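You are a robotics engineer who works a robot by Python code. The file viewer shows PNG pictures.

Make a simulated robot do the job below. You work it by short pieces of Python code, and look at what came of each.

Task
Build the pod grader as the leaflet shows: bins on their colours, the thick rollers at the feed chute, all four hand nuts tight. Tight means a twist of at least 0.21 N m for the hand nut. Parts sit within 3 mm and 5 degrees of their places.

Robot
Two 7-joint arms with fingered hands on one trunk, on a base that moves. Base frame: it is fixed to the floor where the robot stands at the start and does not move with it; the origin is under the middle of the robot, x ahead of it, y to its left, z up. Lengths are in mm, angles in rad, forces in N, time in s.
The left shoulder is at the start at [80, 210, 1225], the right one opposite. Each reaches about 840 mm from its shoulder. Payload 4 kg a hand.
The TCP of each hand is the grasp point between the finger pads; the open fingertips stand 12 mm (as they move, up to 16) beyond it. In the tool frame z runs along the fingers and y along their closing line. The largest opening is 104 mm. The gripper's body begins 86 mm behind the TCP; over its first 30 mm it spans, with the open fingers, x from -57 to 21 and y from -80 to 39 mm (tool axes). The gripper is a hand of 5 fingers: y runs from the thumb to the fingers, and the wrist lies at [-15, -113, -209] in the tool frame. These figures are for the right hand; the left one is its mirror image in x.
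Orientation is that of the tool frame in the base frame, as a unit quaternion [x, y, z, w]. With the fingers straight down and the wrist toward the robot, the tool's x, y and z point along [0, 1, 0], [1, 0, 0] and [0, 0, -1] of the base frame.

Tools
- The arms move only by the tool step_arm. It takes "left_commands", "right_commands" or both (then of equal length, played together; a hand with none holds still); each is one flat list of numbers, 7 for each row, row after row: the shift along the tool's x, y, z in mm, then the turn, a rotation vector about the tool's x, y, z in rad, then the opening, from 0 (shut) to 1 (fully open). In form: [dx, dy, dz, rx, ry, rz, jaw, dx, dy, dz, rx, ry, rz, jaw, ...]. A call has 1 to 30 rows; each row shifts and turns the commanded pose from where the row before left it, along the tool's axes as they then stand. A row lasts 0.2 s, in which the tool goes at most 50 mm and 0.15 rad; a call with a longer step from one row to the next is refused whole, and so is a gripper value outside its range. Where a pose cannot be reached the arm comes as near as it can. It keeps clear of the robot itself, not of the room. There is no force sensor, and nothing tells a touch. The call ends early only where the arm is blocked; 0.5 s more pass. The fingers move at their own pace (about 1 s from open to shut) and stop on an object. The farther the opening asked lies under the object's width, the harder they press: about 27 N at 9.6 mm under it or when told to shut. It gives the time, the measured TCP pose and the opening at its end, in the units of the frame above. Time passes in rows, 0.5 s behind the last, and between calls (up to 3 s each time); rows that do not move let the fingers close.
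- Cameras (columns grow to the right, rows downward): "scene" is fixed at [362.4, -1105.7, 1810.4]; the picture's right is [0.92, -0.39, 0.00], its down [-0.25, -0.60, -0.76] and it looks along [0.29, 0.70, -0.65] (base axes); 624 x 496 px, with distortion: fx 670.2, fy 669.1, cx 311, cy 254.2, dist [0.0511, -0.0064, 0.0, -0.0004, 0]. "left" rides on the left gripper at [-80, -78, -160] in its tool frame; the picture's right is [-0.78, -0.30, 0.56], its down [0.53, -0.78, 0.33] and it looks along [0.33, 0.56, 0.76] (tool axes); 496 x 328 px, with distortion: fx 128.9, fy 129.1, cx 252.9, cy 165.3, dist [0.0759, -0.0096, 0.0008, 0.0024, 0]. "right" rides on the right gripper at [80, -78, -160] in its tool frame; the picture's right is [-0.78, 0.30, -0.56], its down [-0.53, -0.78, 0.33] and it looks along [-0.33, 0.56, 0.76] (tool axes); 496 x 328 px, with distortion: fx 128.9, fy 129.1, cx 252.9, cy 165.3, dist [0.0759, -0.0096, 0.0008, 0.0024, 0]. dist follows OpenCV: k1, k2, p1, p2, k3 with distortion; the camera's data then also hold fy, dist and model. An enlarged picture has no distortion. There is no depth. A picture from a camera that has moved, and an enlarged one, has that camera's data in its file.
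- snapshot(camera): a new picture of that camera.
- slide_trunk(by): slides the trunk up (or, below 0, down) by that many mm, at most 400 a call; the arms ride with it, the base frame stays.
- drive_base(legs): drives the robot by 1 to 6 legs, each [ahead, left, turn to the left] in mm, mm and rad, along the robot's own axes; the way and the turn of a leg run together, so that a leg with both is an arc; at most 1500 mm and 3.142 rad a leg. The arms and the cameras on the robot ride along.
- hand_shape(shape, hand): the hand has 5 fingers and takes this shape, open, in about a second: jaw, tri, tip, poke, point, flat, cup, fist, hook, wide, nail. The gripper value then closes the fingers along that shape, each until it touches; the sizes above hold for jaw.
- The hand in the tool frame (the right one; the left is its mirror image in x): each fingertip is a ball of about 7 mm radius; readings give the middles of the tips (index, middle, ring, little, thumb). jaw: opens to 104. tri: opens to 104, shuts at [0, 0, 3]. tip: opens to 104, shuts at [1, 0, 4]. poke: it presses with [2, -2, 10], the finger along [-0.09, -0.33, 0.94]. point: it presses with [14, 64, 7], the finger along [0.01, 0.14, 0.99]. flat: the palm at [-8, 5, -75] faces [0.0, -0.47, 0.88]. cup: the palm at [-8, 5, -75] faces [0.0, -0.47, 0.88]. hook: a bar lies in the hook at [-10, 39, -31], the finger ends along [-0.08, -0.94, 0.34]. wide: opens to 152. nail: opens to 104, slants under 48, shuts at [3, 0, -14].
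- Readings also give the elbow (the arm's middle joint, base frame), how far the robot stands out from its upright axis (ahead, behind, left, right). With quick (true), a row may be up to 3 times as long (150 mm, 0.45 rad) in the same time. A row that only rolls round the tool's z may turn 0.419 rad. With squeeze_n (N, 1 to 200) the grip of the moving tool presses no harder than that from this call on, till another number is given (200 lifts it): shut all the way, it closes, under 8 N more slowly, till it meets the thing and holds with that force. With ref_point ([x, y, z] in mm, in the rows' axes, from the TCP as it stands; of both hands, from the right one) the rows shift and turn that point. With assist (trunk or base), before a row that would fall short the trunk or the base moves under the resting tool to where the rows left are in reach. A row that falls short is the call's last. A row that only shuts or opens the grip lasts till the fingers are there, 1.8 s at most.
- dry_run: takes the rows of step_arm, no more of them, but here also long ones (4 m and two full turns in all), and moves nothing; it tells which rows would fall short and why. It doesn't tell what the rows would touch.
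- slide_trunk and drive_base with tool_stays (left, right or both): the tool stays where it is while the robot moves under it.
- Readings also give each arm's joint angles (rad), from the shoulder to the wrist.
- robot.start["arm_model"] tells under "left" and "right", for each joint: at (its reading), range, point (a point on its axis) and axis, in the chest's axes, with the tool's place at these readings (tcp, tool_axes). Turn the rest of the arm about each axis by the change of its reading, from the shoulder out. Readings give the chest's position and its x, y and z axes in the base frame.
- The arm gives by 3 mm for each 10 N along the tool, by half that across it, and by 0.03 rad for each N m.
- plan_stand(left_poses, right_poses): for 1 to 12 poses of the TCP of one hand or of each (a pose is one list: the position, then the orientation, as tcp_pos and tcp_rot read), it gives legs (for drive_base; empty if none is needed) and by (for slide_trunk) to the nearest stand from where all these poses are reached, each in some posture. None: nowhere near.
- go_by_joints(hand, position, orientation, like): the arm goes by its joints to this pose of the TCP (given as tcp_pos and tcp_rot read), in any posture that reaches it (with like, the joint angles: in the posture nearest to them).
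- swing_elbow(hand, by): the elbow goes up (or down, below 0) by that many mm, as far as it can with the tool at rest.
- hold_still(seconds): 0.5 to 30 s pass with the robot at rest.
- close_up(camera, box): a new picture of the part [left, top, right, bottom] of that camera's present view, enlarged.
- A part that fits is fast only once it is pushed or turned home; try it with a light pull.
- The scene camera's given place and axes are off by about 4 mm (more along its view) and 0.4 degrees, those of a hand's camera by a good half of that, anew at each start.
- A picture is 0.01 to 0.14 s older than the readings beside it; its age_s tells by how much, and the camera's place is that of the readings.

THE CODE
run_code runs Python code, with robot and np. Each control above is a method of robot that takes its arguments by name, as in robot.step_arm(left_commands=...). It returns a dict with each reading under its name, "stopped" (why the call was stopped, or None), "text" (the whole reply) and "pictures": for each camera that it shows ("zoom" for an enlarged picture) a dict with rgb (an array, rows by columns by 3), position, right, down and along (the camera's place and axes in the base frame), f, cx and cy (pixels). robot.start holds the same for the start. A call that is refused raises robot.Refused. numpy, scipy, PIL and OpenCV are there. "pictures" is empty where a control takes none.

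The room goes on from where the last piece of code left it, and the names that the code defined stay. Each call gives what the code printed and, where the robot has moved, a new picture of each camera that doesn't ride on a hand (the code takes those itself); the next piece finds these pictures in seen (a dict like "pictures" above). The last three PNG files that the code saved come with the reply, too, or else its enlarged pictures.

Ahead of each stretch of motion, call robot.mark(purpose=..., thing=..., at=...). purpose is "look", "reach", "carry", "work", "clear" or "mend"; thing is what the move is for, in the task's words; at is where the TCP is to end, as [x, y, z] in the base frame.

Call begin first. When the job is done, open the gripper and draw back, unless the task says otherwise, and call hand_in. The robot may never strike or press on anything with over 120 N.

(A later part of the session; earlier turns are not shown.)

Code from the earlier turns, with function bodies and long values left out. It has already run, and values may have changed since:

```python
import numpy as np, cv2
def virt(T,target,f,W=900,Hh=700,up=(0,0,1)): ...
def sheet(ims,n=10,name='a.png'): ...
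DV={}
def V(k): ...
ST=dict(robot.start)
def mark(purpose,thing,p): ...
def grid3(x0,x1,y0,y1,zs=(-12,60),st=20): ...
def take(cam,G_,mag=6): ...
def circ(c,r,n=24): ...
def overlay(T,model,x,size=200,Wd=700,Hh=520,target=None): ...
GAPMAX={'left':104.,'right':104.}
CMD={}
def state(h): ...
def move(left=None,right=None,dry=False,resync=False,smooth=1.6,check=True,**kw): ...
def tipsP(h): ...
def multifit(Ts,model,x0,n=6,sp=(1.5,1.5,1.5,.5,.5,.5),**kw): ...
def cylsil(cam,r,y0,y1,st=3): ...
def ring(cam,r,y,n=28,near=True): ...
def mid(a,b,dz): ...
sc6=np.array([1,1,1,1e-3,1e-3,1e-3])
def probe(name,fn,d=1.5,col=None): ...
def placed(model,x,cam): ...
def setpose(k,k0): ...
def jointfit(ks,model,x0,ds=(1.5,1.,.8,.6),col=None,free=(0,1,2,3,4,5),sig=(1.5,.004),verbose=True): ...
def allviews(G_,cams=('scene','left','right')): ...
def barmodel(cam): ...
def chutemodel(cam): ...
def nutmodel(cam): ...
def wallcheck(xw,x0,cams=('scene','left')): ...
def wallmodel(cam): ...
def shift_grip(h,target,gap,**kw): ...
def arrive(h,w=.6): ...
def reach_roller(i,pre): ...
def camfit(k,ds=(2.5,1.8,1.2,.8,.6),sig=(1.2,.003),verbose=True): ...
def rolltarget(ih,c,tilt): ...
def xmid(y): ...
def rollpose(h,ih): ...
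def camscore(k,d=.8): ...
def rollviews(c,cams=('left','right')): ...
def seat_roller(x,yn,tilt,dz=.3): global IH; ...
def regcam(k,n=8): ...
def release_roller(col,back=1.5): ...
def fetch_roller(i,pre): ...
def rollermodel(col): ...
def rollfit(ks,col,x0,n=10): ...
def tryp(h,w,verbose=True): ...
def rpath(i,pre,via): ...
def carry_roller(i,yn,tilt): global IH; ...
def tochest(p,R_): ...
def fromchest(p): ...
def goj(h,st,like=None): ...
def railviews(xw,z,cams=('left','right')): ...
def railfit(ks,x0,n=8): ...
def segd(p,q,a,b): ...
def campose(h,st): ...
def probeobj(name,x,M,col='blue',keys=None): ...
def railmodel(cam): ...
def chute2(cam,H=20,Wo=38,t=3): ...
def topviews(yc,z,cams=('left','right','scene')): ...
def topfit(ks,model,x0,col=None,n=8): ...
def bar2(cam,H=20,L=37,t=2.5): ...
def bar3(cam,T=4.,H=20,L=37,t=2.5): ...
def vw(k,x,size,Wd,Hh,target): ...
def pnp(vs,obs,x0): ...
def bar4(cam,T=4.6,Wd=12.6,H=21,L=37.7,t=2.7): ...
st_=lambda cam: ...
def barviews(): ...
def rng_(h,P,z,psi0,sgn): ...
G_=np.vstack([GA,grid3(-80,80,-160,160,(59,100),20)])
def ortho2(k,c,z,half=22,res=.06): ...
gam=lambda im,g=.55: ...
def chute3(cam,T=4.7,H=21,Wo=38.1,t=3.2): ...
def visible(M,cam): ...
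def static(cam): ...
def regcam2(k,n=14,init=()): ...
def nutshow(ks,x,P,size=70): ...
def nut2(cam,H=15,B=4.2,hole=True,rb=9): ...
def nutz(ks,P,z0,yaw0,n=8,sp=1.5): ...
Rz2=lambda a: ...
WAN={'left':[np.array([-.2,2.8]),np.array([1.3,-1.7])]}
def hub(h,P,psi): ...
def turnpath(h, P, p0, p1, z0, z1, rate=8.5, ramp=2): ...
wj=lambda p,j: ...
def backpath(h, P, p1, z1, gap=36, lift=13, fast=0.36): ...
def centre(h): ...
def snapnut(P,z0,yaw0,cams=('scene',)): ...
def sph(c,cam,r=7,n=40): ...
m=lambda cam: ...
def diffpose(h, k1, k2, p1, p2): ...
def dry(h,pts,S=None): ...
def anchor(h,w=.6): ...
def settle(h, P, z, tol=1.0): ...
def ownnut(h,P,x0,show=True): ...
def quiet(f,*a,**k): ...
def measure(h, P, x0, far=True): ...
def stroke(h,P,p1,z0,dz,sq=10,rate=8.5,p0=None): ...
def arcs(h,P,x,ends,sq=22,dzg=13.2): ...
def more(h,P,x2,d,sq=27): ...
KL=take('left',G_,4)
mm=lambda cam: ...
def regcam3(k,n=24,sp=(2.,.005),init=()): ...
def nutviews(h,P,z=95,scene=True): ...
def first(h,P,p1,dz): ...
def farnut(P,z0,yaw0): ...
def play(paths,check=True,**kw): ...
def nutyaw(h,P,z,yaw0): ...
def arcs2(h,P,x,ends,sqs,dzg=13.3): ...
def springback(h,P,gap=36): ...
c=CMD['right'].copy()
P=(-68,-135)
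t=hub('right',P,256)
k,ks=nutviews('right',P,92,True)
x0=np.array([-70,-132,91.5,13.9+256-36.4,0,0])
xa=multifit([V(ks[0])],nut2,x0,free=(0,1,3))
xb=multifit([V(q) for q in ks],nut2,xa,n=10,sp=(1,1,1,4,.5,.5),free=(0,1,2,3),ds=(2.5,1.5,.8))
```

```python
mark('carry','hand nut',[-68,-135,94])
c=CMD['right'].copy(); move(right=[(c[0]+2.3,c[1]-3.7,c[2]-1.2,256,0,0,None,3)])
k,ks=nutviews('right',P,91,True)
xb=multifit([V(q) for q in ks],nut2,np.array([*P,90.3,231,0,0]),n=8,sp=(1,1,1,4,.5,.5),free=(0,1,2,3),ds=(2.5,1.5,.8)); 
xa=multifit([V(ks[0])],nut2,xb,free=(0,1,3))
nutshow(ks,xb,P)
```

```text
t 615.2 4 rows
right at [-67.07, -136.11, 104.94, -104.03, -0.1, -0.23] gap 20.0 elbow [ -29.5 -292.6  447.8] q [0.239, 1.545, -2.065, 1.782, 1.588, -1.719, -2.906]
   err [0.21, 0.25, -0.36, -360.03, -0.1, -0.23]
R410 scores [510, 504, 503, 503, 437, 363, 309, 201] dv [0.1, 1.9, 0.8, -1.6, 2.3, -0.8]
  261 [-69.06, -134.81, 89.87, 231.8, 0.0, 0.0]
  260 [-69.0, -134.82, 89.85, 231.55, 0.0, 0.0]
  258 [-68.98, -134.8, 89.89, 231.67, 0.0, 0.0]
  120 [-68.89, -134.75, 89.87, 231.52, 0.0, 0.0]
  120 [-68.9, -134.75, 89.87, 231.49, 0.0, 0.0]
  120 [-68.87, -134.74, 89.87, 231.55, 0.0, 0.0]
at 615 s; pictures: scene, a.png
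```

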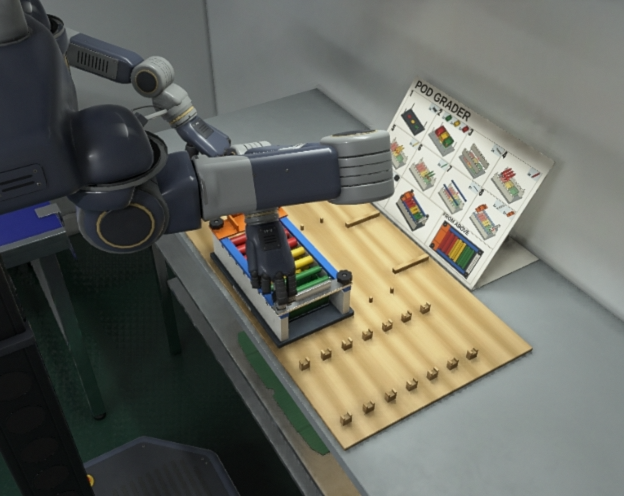

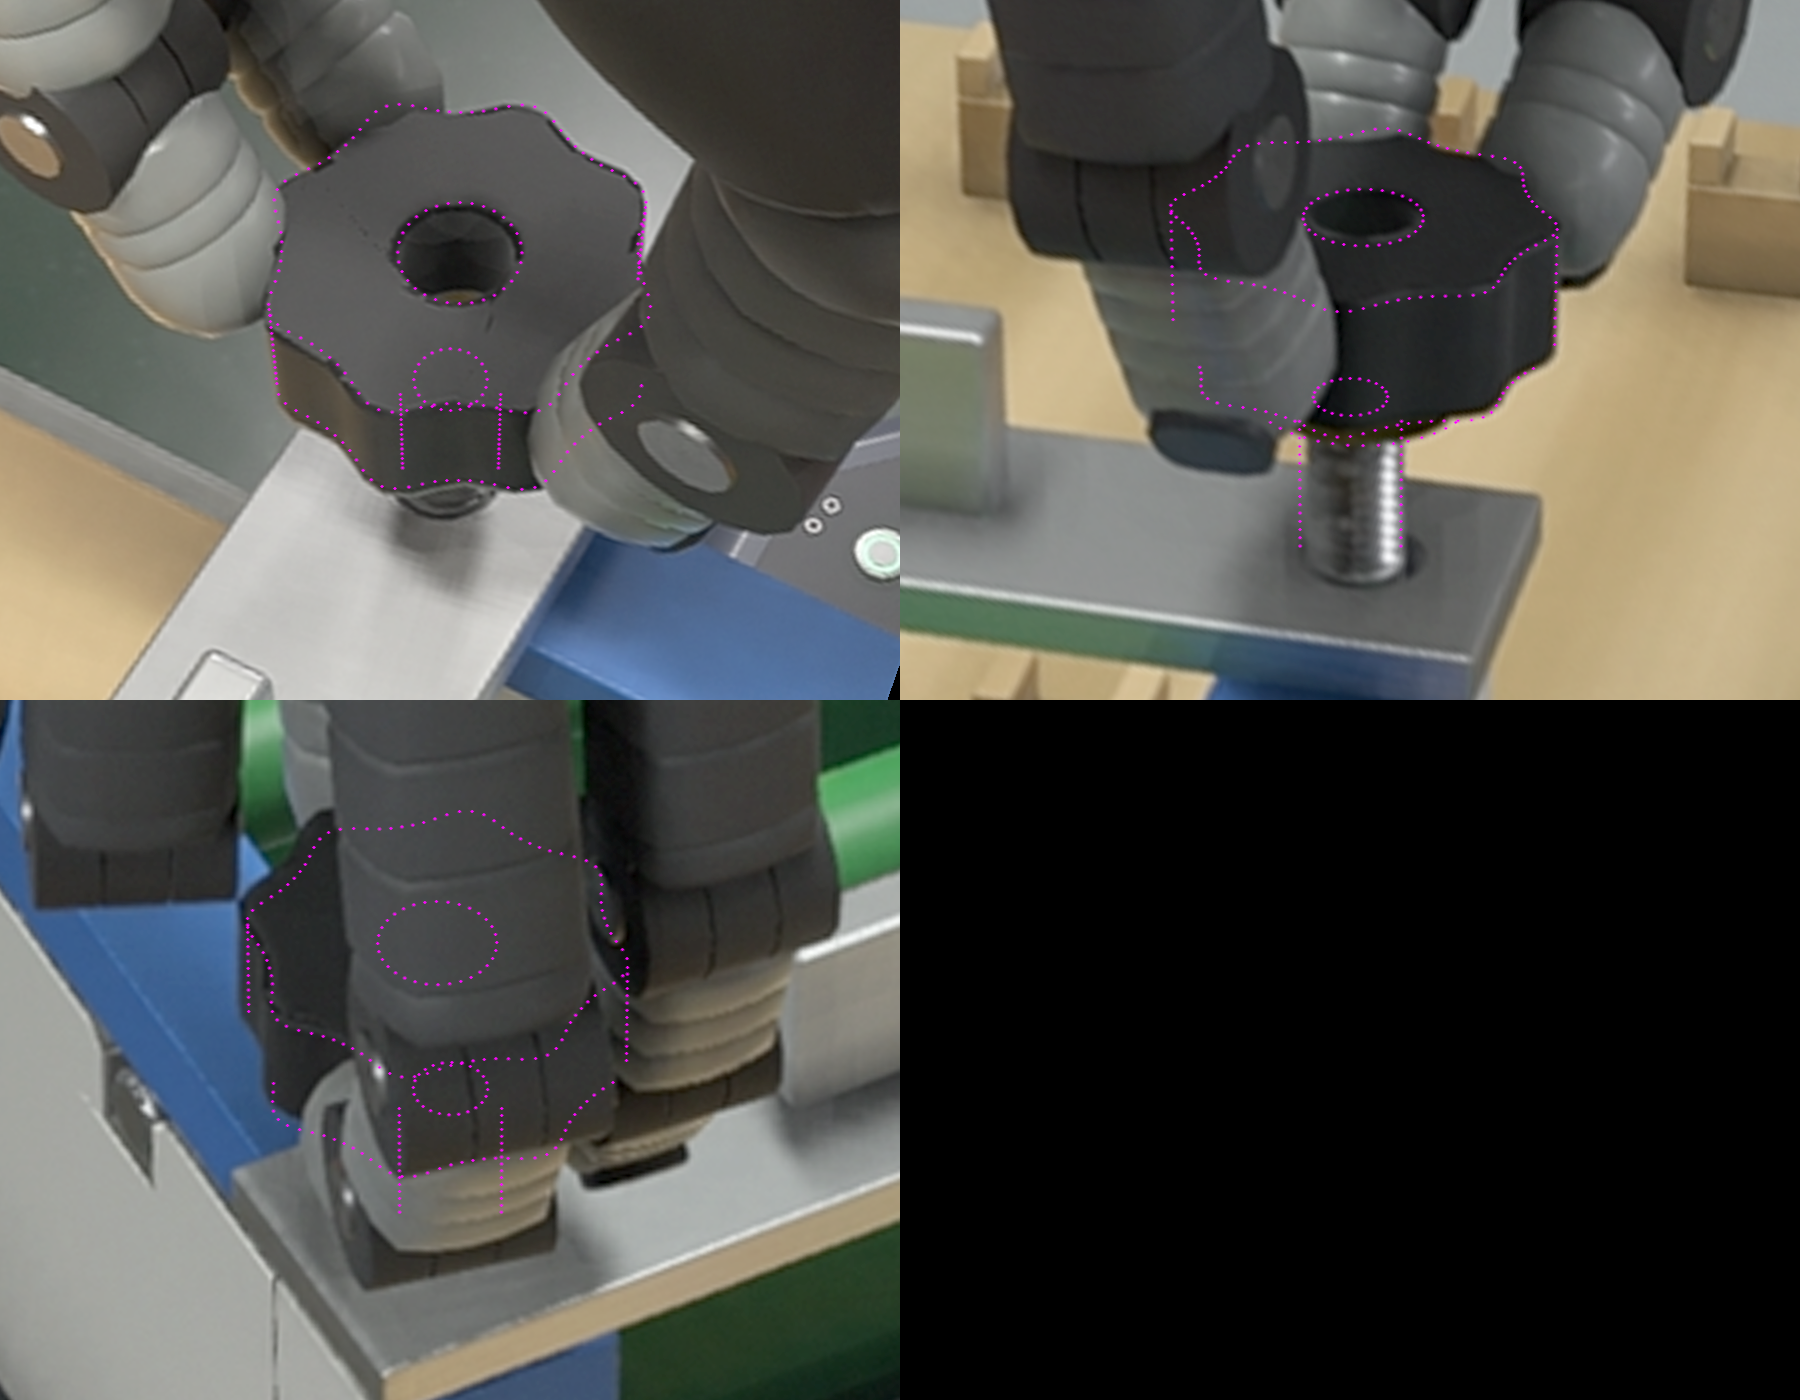

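```python
c=CMD['right'].copy(); move(right=[(c[0]+.6,c[1]-.1,c[2]-2.5,256,0,0,None,2),(c[0]+.6,c[1]-.1,94.2,256,0,0,None,2.5)])
print(centre('right'))
k,ks=nutviews('right',P,81,True)
xb=multifit([V(q) for q in ks],nut2,np.array([*P,80.4,231,0,0]),n=8,sp=(1,1,1,4,.5,.5),free=(0,1,2,3),ds=(2.5,1.5,.8)); 
nutshow(ks,xb,P)
```

```text
t 617.1 7 rows
right at [-64.73, -138.77, 94.94, -104.03, 0.01, -0.11] gap 16.1 elbow [ -30.6 -292.   441.8] q [0.232, 1.518, -2.084, 1.761, 1.564, -1.705, -2.908]
   err [1.95, -2.31, 0.74, -360.03, 0.01, -0.11]
(array([-2.7, -1. ]), np.float64(15.840667996525028))
R414 scores [494, 493, 492, 492, 355, 337, 326, 325] dv [0.5, 2.3, -0.1, -0.4, 4.4, 1.0]
  223 [-68.44, -135.81, 79.37, 225.88, 0.0, 0.0]
  223 [-68.31, -135.69, 79.48, 228.24, 0.0, 0.0]
  219 [-68.24, -135.8, 79.55, 229.5, 0.0, 0.0]
at 617 s; pictures: scene, a.png
```

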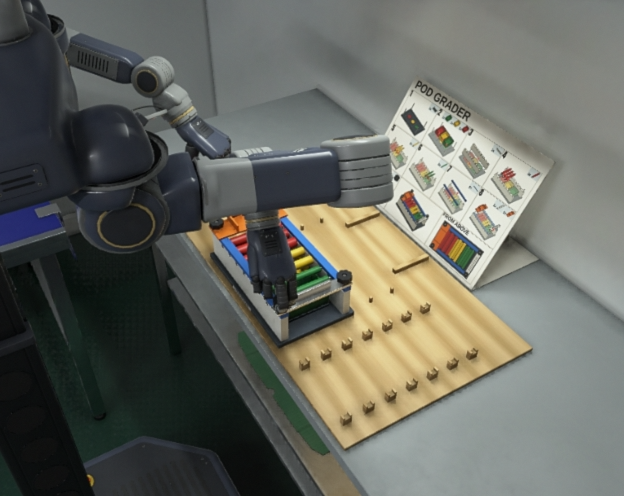

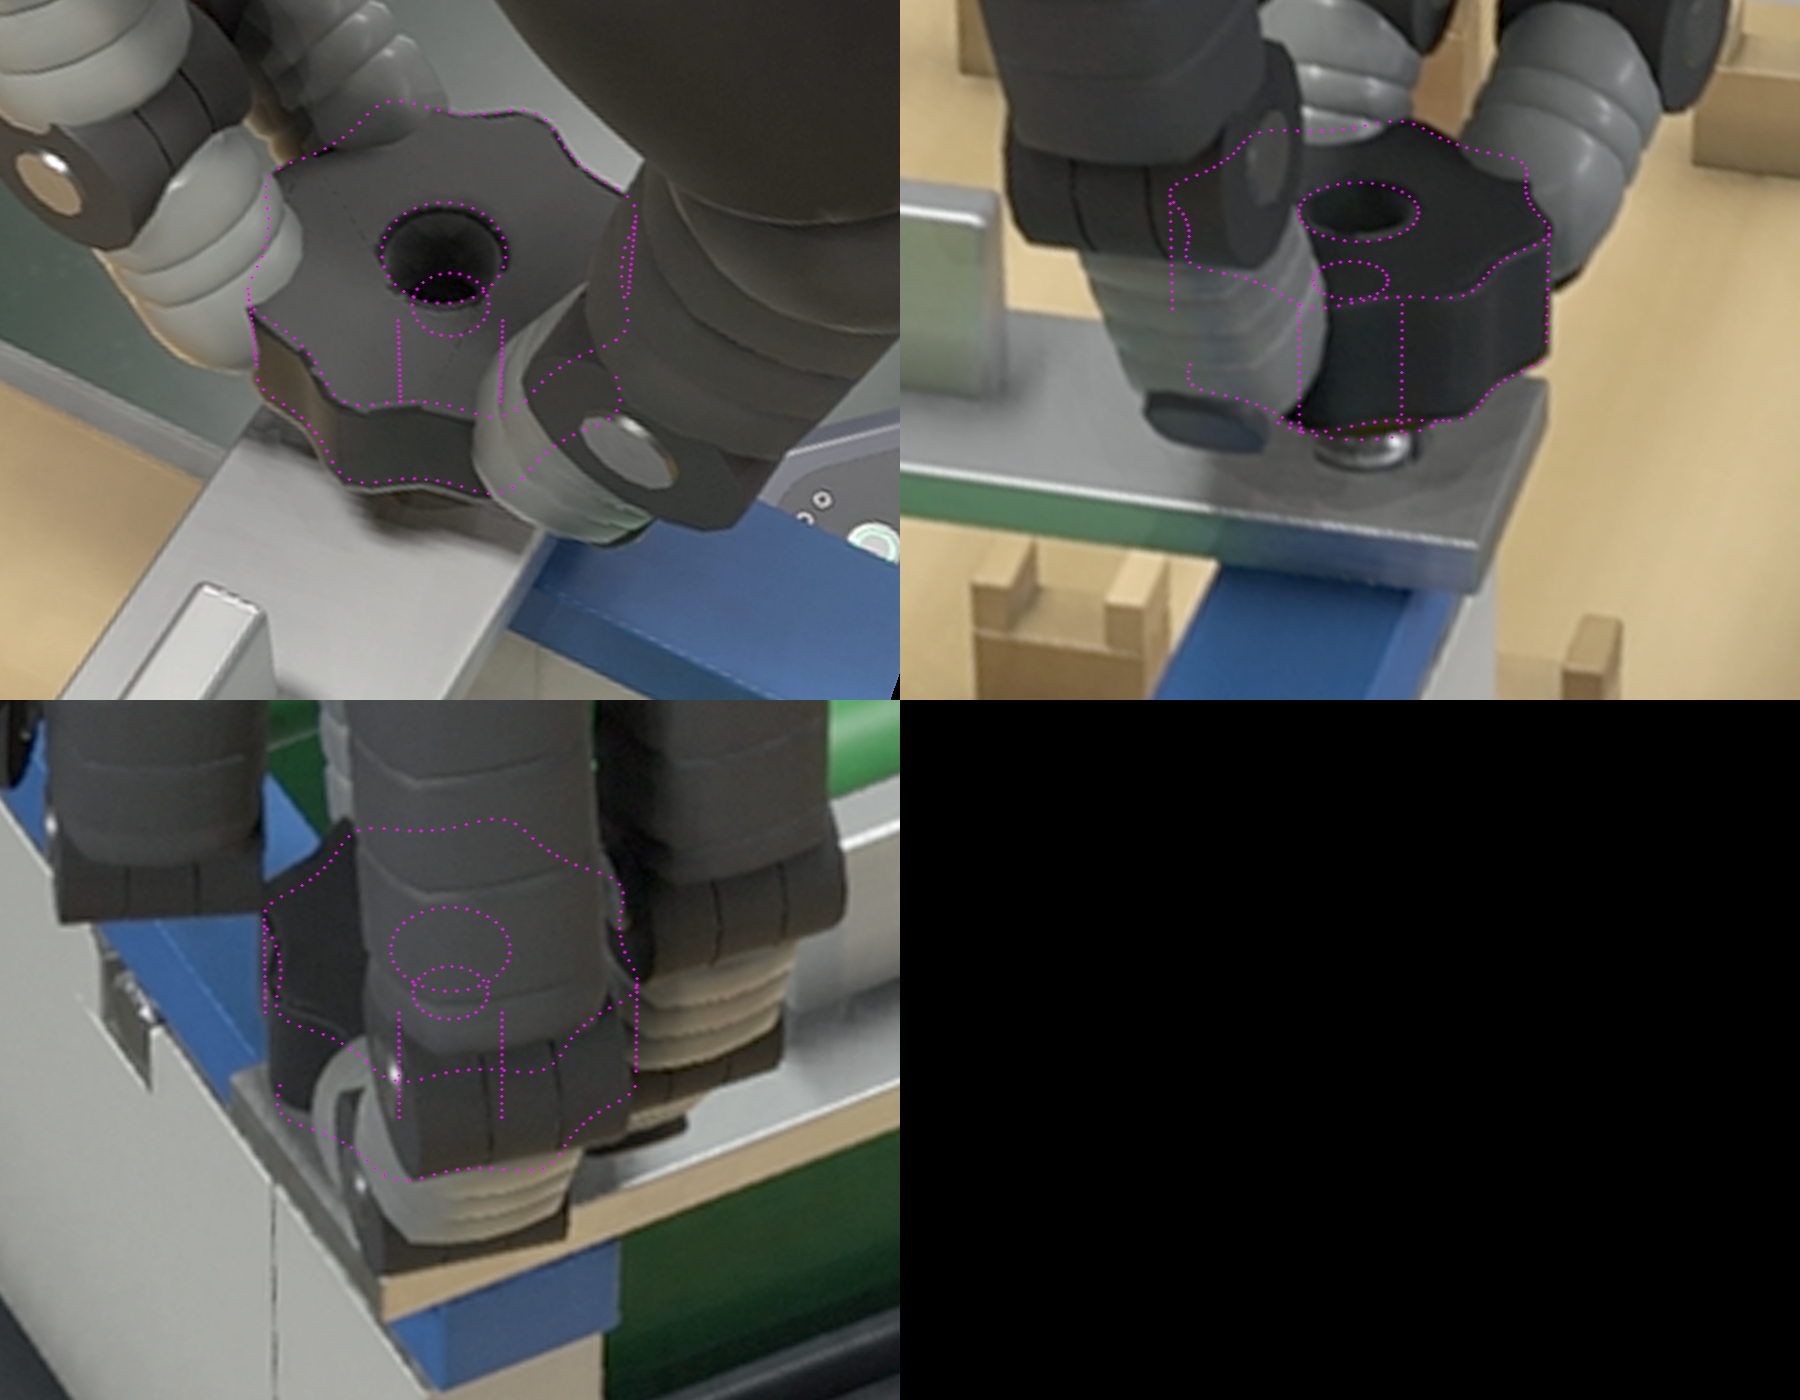

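```python
print(ST['right_fingertips'], tipsP('right'))
x6=multifit([V(q) for q in ks],nut2,np.array([*P,80.4,228,0,0]),n=14,sp=(.7,.7,1,4,2,2),ds=(2.5,1.5,.8)); 
m=lambda cam: np.vstack([placed(nut2,x6,cam)])
ims=[gam(overlay(V(q),lambda cam: np.array([[*P,88.7]]),np.zeros(6),60,900,700,target=[*P,85]),.5) for q in ks[:2]]+[gam(overlay(V(q),m,np.zeros(6),60,900,700,target=[*P,85]),.6) for q in ks[:2]]
sheet(ims,2)
```

```text
[[8.3, 10.4, 4.3], [-9.0, 13.5, 2.7], [-24.7, -4.7, -65.3], [-37.3, -5.1, -70.2], [0.7, -16.5, 1.9]] [[ -59.2 -150.9   90.6]
 [ -76.7 -149.7   92.3]
 [ -87.4 -128.3  160.3]
 [ -99.5 -124.8  165.2]
 [ -60.1 -122.9   93. ]]
  236 [-68.82, -135.49, 79.18, 225.7, -0.07, -1.98]
  228 [-68.67, -135.93, 79.34, 226.67, -1.05, -0.44]
  220 [-68.08, -136.22, 79.74, 229.69, -2.28, 1.92]
at 617 s; pictures: a.png
```

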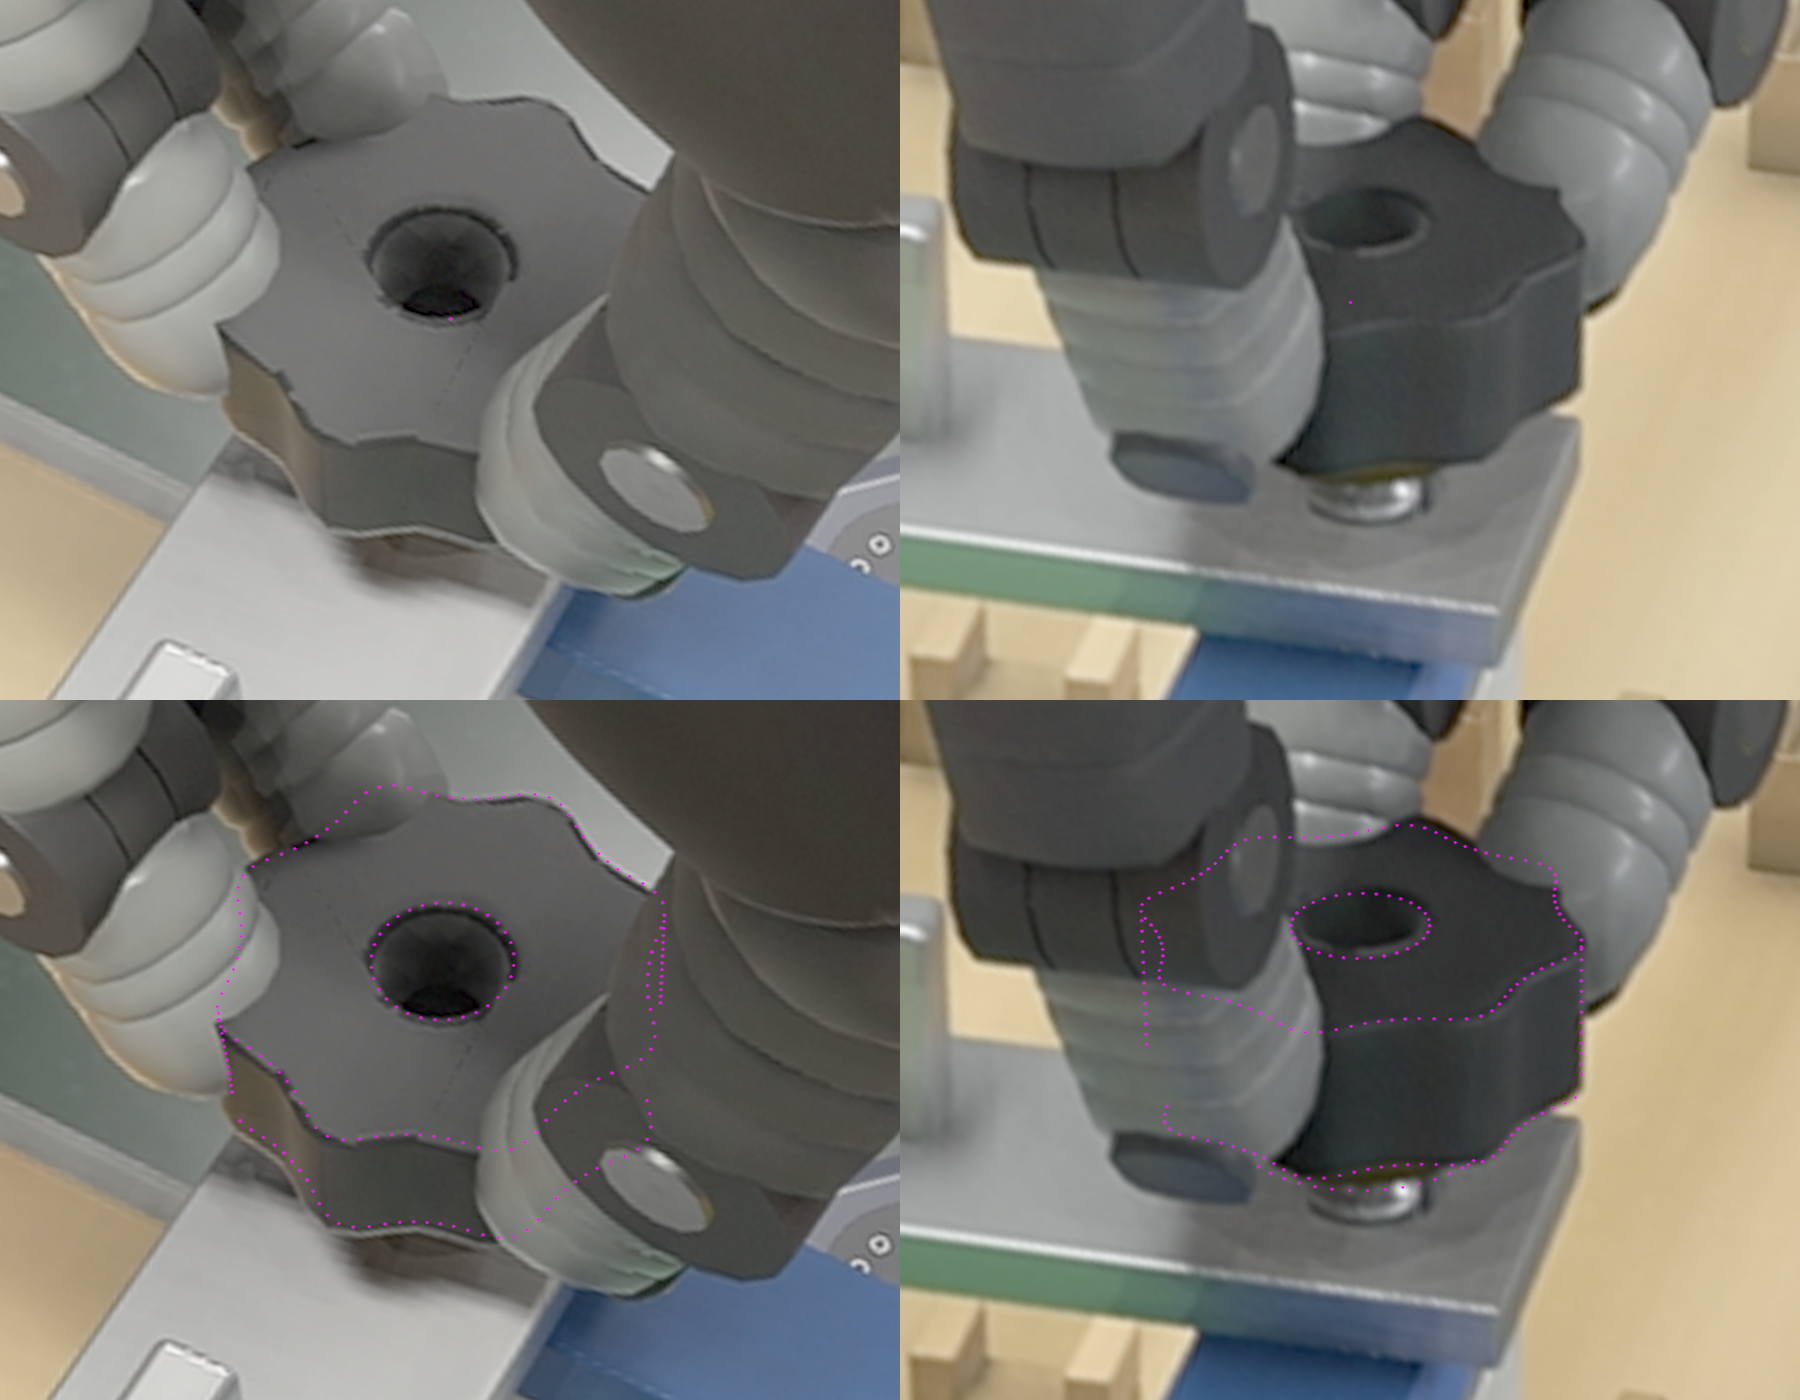

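```python
print(WAN)
WAN['right']=[np.array([0,-.5]),np.array([.8,.6])]
print(hub('right',P,256))
mark('mend','hand nut',[-68,-135,93])
s=CMD['right'].copy(); j=31/GAPMAX['right']; t=hub('right',P,256)
print(dry('right',[(*hub('right',P,a),93,a) for a in (256,200,140,100,68)]))
play({'right':np.array([np.r_[s,j],np.r_[(s[:2]+t)/2,93.6,256,0,0,j],np.r_[t,93.0,256,0,0,j]])})
print(ST['right_fingertips'])
xo,k=nutyaw('right',P,80,226); print(xo)
x,b=farnut(P,80,226); print(x)
sheet([gam(overlay(V(k),nut2,xo,70,800,600),.6),gam(overlay(V(b),nut2,x,70,800,600),.6)],2)
```

```text
{'left': [array([-0.4,  2. ]), array([ 1.3, -1.7])], 'right': [array([ 0. , -0.4]), array([1.5, 2. ])]}
[ -68.4 -133.6]
5 every row is in reach | right fingertips at the last pose, as now bent (base frame): [[638.0, -290.0, 963.0], [655.0, -291.0, 964.0], [667.0, -312.0, 1032.0], [678.0, -316.0, 1038.0], [638.0, -319.0, 965.0]]
{'stopped': None, 'text': 'every row is in reach\nright fingertips at the last pose, as now bent (base frame): [[638.0, -290.0, 963.0], [655.0, -291.0, 964.0], [667.0, -312.0, 1032.0], [678.0, -316.0, 1038.0], [638.0, -319.0, 965.0]]', 'every row is in reach': '', 'right fingertips at the last pose, as now bent (base frame)': [[638.0, -290.0, 963.0], [655.0, -291.0, 964.0], [667.0, -312.0, 1032.0], [678.0, -316.0, 1038.0], [638.0, -319.0, 965.0]], 'pictures': {}}
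t 618.9 3 rows
right at [-68.07, -134.65, 93.14, -104.03, -0.1, -0.23] gap 31.4 elbow [ -31.4 -287.7  440.8] q [0.225, 1.511, -2.082, 1.759, 1.564, -1.705, -2.902]
   err [0.32, -1.07, 0.14, -360.03, -0.1, -0.23]
   tips [[7.7, 23.1, 4.4], [-9.2, 22.0, 4.0], [-0.7, -24.2, 3.3]]
[[7.7, 23.1, 4.4], [-9.2, 22.0, 4.0], [-24.9, -6.7, -55.7], [-36.0, -8.1, -61.9], [-0.7, -24.2, 3.3]]
[ -67.6 -138.7   80.   224.9    0.     0. ]
[ -68.  -135.    79.9  229.3    0.     0. ]
at 619 s; pictures: scene, a.png
```

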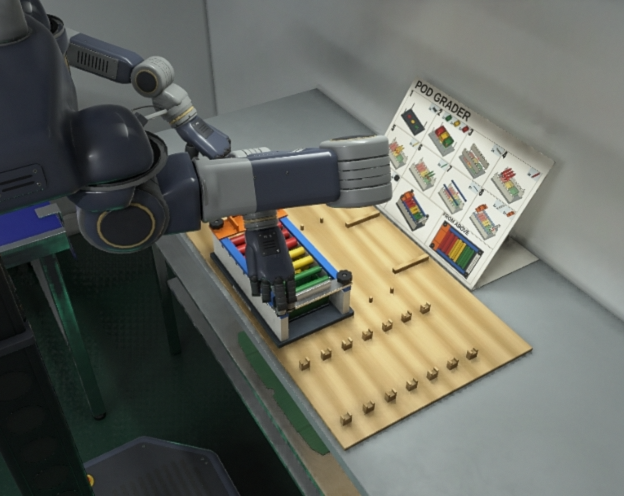

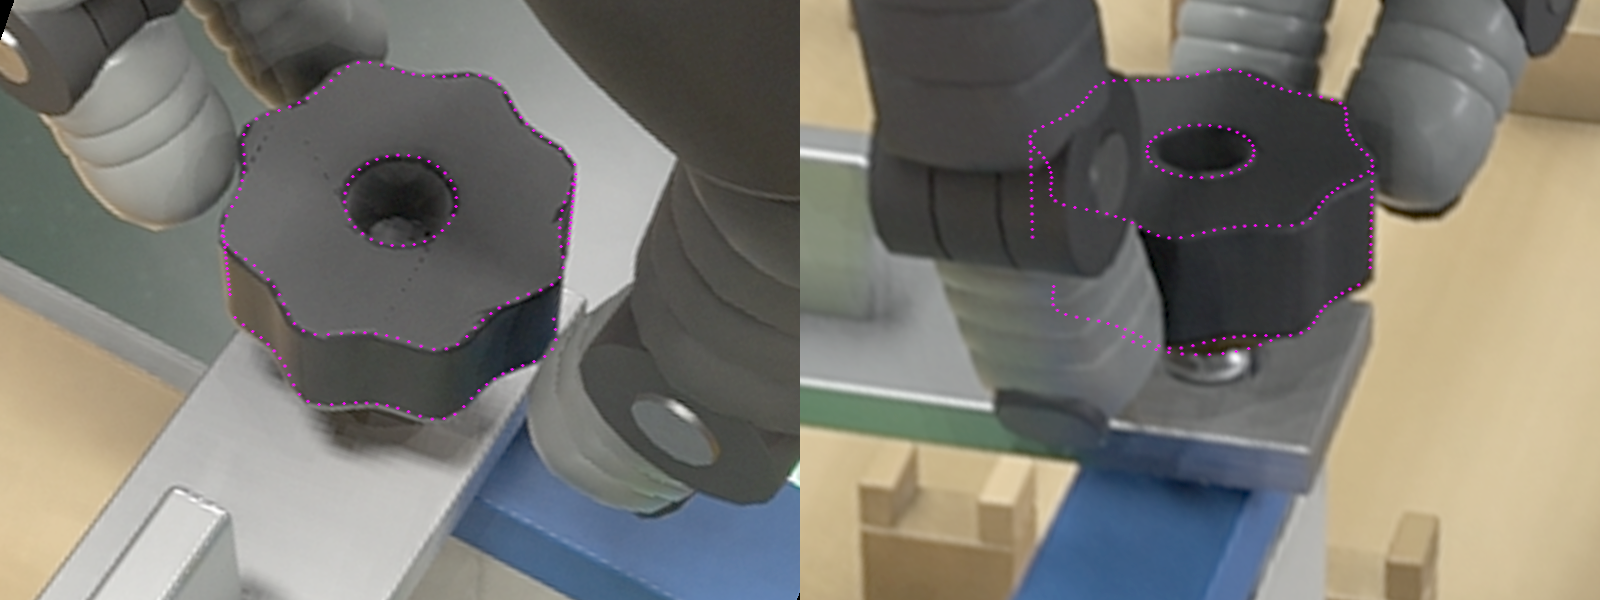

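```python
mark('work','hand nut',[-68,-135,92])
anchor('right',.6)
e=stroke('right',P,68,93.0,-1.2,sq=10,p0=256)
yaw=225-188
xo,k=nutyaw('right',P,79.4,yaw+4); print(xo)
x,b=farnut(P,79.4,xo[3]); print(x)
sheet([gam(overlay(V(k),nut2,xo,70,800,600),.6),gam(overlay(V(b),nut2,x,70,800,600),.6)],2)
```

```text
t 625.0 stroke end: err [ 1.  -0.2  0.6  0.1  0.1 -0.1] centre [-1.2  0.1] 19.5 thumb [0.9, -19.3, 2.8] q [ 1.2  1.5 -2.2  2.1  1.4 -0.4 -0.3]
[ -65.3 -137.5   79.4   42.1    0.     0. ]
[ -68.  -135.    79.1   43.2    0.     0. ]
at 625 s; pictures: scene, a.png
```

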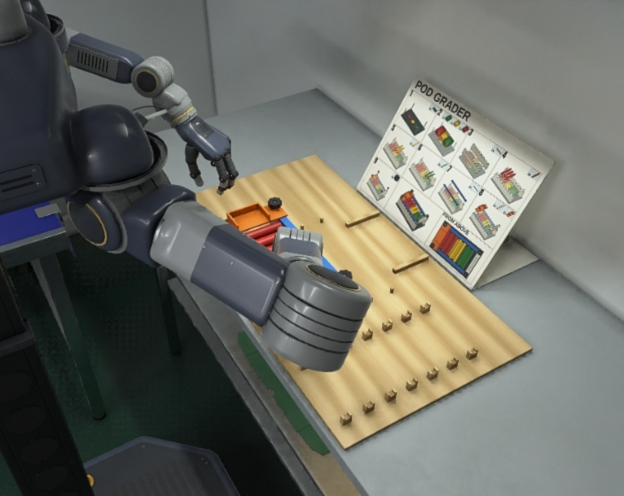

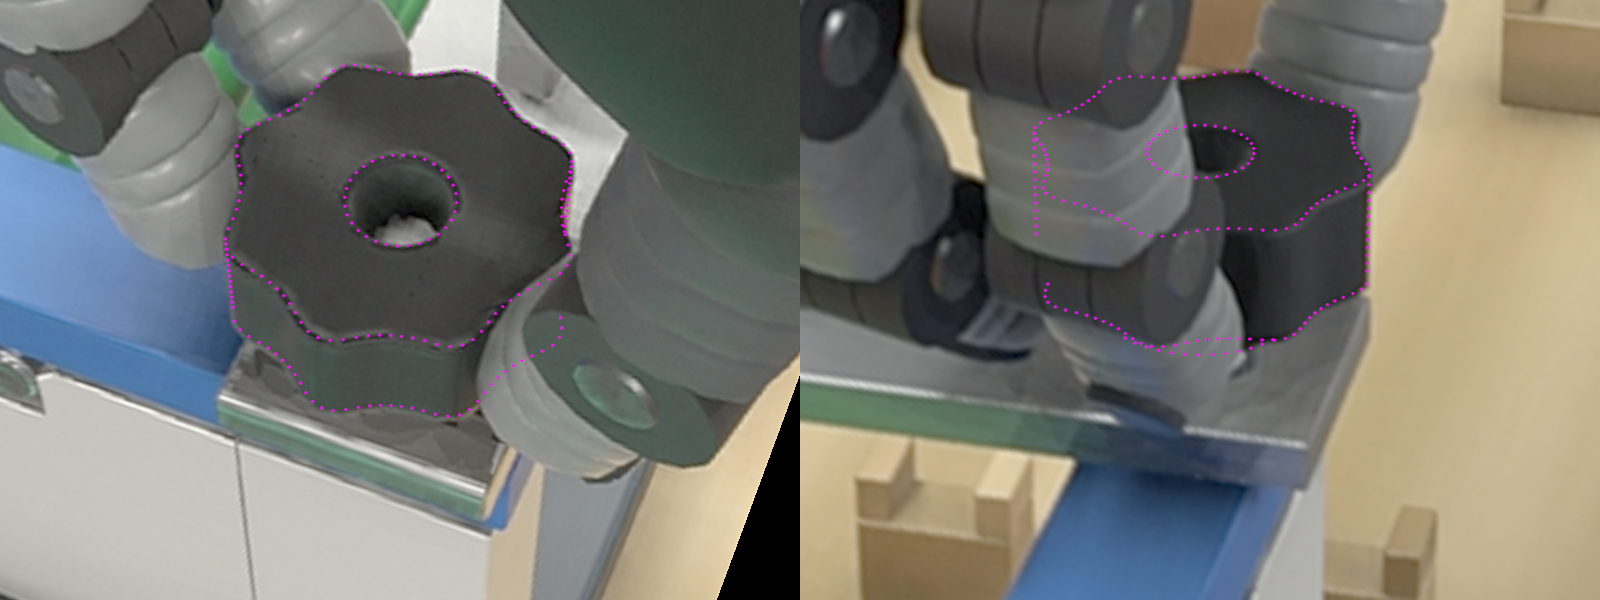

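```python
zn=79.5; yaw=42.5; tot=188; ims=[]
for i in range(3):
    quiet(play,{'right':backpath('right',P,256,zn+13.4,gap=34,fast=.3)}); e=anchor('right',.6); print('back err',np.round(e,1),'elbow',ST['right_elbow'])
    e=stroke('right',P,68,zn+13.4,-.65,sq=10,p0=256)
    xo,k=nutyaw('right',P,zn-.65,yaw-183); x,b=farnut(P,zn-.65,xo[3]); d=yaw-xo[3]; tot+=d; yaw=xo[3]+180; zn-=d/360*1.25
    print('turned %.1f total %.0f z model %.2f seen %.2f'%(d,tot,zn,x[2])); ims.append(gam(overlay(V(k),nut2,xo,70,600,450),.6))
    if np.abs(e[:2]).max()>3.5 or centre('right')[1]<17.5: break
sheet(ims,3)
```

```text
back err [ 1.6  0.9  0.8  0.4  0.2 -0.2] elbow [700.6, -446.1, 1315.2]
t 635.7 stroke end: err [-0.2 -1.9 -1.2 -0.1  0.2  0. ] centre [-0.3  0.5] 19.3 thumb [-0.3, -18.8, 3.0] q [ 1.2  1.5 -2.2  2.1  1.4 -0.4 -0.3]
turned 183.5 total 371 z model 78.86 seen 78.31
back err [ 1.2 -0.2 -0.8  0.2  0.1  0. ] elbow [702.8, -449.0, 1315.5]
t 646.0 stroke end: err [-0.1 -0.9 -1.   0.1  0.4 -0.1] centre [-0.2 -0.6] 19.8 thumb [1.6, -20.3, 2.6] q [ 1.1  1.5 -2.2  2.1  1.4 -0.4 -0.3]
turned 186.0 total 557 z model 78.22 seen 77.22
back err [-0.  -0.5  0.8  0.2 -0.1  0.1] elbow [703.4, -446.6, 1316.9]
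t 656.7 stroke end: err [ 0.3 -2.1 -0.1 -0.4  0.2  0. ] centre [1.5 0.2] 19.1 thumb [-0.2, -18.8, 2.6] q [ 1.1  1.5 -2.2  2.1  1.4 -0.4 -0.3]
turned 187.7 total 745 z model 77.57 seen 76.59
at 657 s; pictures: scene, a.png
```

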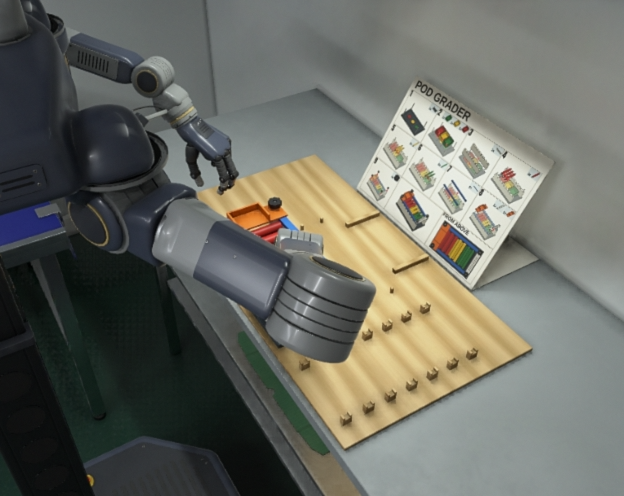

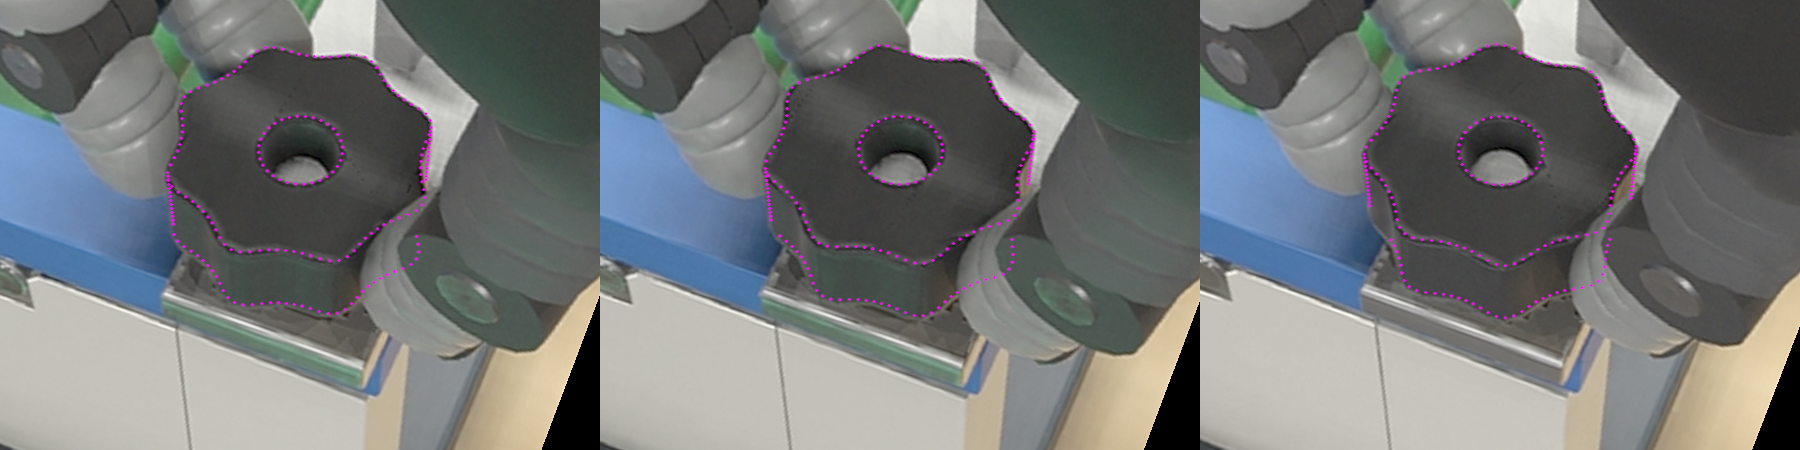

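```python
def postdepth(k,xo):
    # height of the post's tip under the nut's top, from the hand's own camera
    T=V(k); res=[]
    mod=lambda cam: circ([0,0,0],2.9,48)
    for dz in np.arange(7,15.1,.1):
        pts=circ([xo[0],xo[1],xo[2]+dz],2.9,48)
        res.append(dz)
    return res
kk=take('left',np.vstack([G_,grid3(P[0]-30,P[0]+30,P[1]-30,P[1]+30,(70,80,100),10)]),4); print(DV[KL]/sc6); regcam2(kk,init=[DV[KL]]); 
Gn=grid3(P[0]-30,P[0]+30,P[1]-30,P[1]+30,(70,80,100),10); b2=take('left',Gn,6); setpose(b2,kk); x,_=quiet(nutz,[b2],P,77.3,yaw,n=8,sp=.5); print(x)
ims=[gam(overlay(V(b2),nut2,x,70,600,450),.6)]
for z in (76.6,77.2,77.8):
    m=lambda cam: np.vstack([placed(nut2,xo,cam),circ([xo[0],xo[1],xo[2]+88.7-z],2.9,36)])
    ims.append(gam(overlay(V(k),m,np.zeros(6),22,600,450,target=[xo[0],xo[1],xo[2]+14]),.6))
sheet(ims,2)
```

```text
[ 1.8 -1.1 -0.1 -0.1 -0.5  0.5]
L428 scores [1089, 1088, 1088, 1087, 1086, 446] dv [1.2, -0.5, 0.2, -0.7, 0.8, -0.8]
[ -68.  -135.    77.3   25.1    0.     0. ]
at 657 s; pictures: a.png
```

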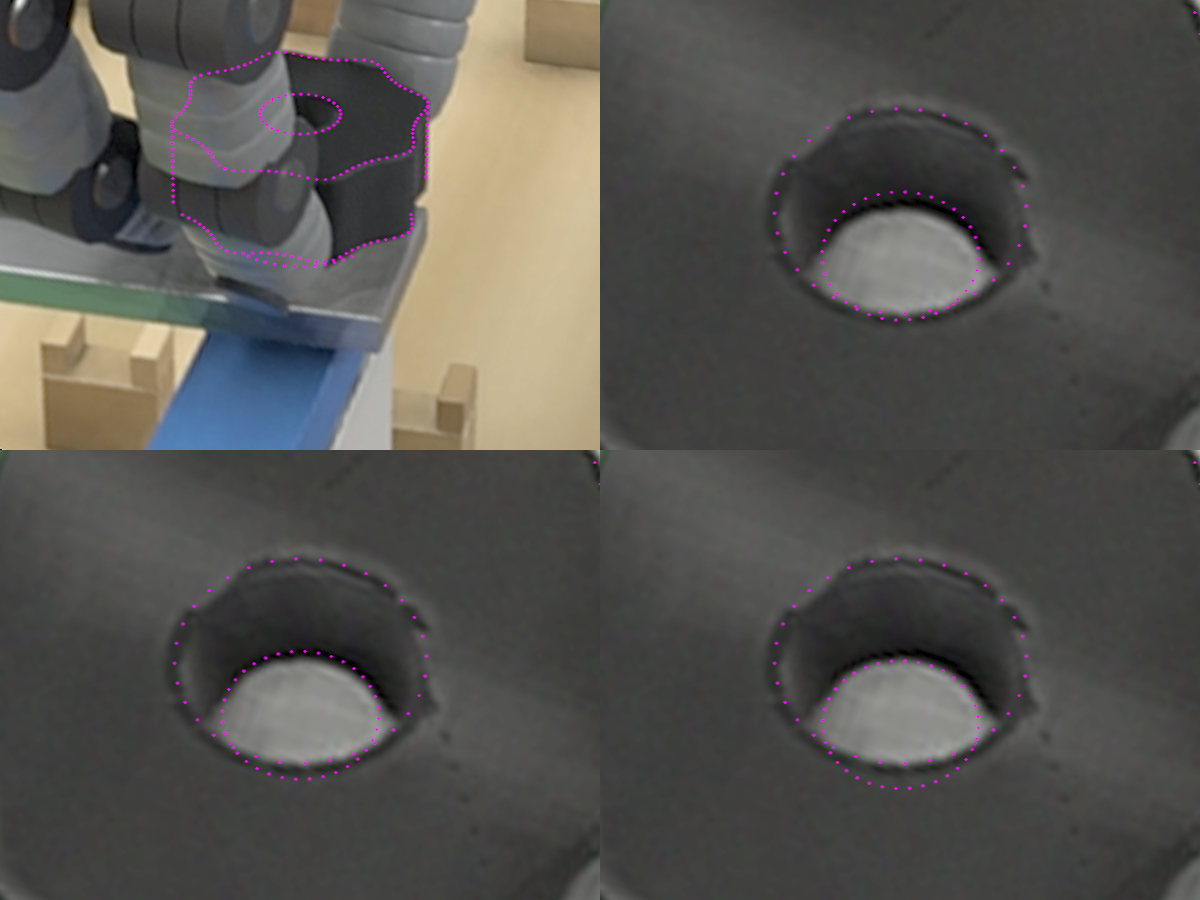

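```python
KL2=kk; PARK=('left',KL2); ims=[]; zn=77.5
for i in range(3):
    quiet(play,{'right':backpath('right',P,256,zn+13.4,gap=34,fast=.3)}); e=anchor('right',.6); print('back err',np.round(e,1),'elbow',ST['right_elbow'])
    e=stroke('right',P,68,zn+13.4,-.65,sq=10,p0=256)
    xo,k=nutyaw('right',P,zn-.65,yaw-184); x,b=farnut(P,zn-.65,xo[3]); d=yaw-xo[3]; tot+=d; yaw=xo[3]+180; zn-=d/360*1.25
    print('turned %.1f total %.0f z model %.2f seen %.2f yaw %.1f'%(d,tot,zn,x[2],xo[3])); ims.append(gam(overlay(V(k),nut2,xo,70,600,450),.6))
    if np.abs(e[:2]).max()>3.5 or centre('right')[1]<17.5 or d<170: break
sheet(ims,3)
```

```text
back err [ 1.1  1.5 -0.7  0.2 -0.   0. ] elbow [702.3, -440.4, 1317.8]
t 667.6 stroke end: err [ 1.1 -1.8  0.9 -0.4  0.2  0. ] centre [-0.6  0.2] 19.4 thumb [-1.2, -19.2, 2.2] q [ 1.1  1.5 -2.2  2.1  1.4 -0.4 -0.2]
turned 186.1 total 931 z model 76.85 seen 76.74 yaw -160.7
back err [-0.1  0.5  0.8  0.2 -0.1 -0.1] elbow [699.9, -442.4, 1319.1]
t 678.2 stroke end: err [ 0.4 -2.8  1.4 -0.2  0.1 -0.2] centre [0.7 0.3] 19.2 thumb [-0.7, -18.8, 3.2] q [ 1.1  1.6 -2.3  2.1  1.4 -0.3 -0.2]
turned 185.6 total 1117 z model 76.21 seen 75.66 yaw -166.3
back err [ 0.4  0.4  2.3 -0.1 -0.   0.2] elbow [702.9, -440.0, 1319.9]
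t 689.1 stroke end: err [ 2.3 -1.6  1.1  0.   0.2  0. ] centre [4.  0.3] 19.0 thumb [-0.5, -18.1, 2.8] q [ 1.1  1.6 -2.3  2.1  1.4 -0.3 -0.3]
turned 182.4 total 1299 z model 75.58 seen 75.98 yaw -168.7
at 689 s; pictures: scene, a.png
```

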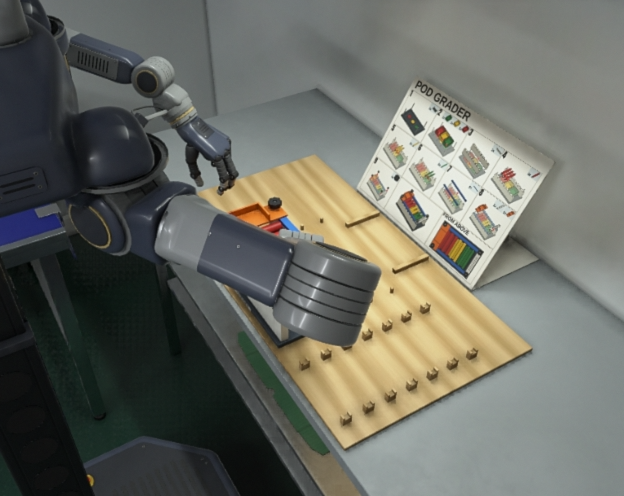

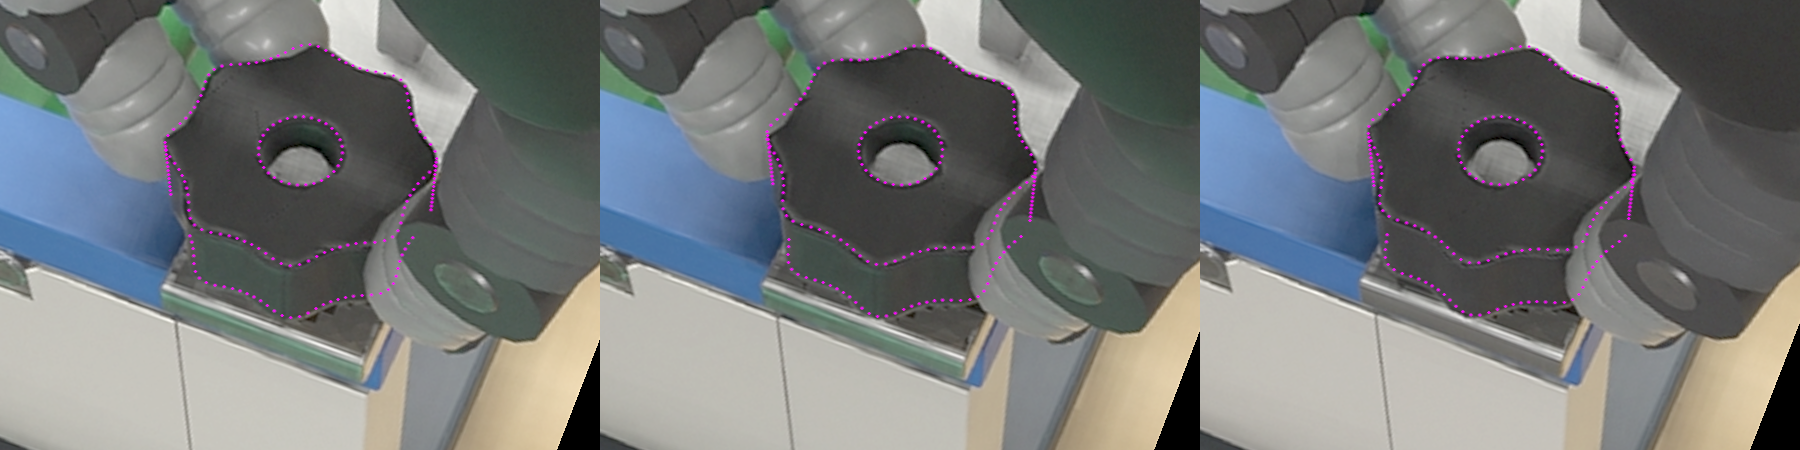

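```python
zn=75.7
quiet(play,{'right':backpath('right',P,256,zn+12.9,gap=34,fast=.3)}); e=anchor('right',.6); print('back err',np.round(e,1),'elbow',ST['right_elbow'])
CMD['right'][3]=256
stop,x2=arcs2('right',P,np.array([*P,zn,11.3,0,0]),[130,100,70],[14,20,22],dzg=12.9); print(stop,x2)
```

```text
back err [ 0.  -0.9  1.2  0.1 -0.2 -0.1] elbow [700.1, -444.9, 1316.7]
t 698.3 stroke end: err [ 1.3 -1.9 -0.  -0.1 -0.1  0.2] centre [1.6 1.5] 19.5 thumb [-0.8, -17.9, 2.6] q [ 0.9  1.4 -2.   1.7  2.1 -1.1 -1.6]
psi 130 nut yaw -107.8 lag in this arc 6.9 err [ 1.3 -1.9 -0.  -0.1] centre [1.6 1.5] thumb [-0.8, -17.9, 2.6]
psi 100 nut yaw -137.2 lag in this arc 0.6 err [ 1.8 -0.8  1.1 -0.1] centre [3.  1.6] thumb [0.5, -17.2, 3.1]
psi 70 nut yaw -165.3 lag in this arc 1.9 err [ 1.4 -2.3 -0.   0.1] centre [2.1 1.4] thumb [-0.9, -17.0, 1.5]
False [ -68.  -135.    75.1 -165.3    0.     0. ]
at 701 s; pictures: scene, a.png
```

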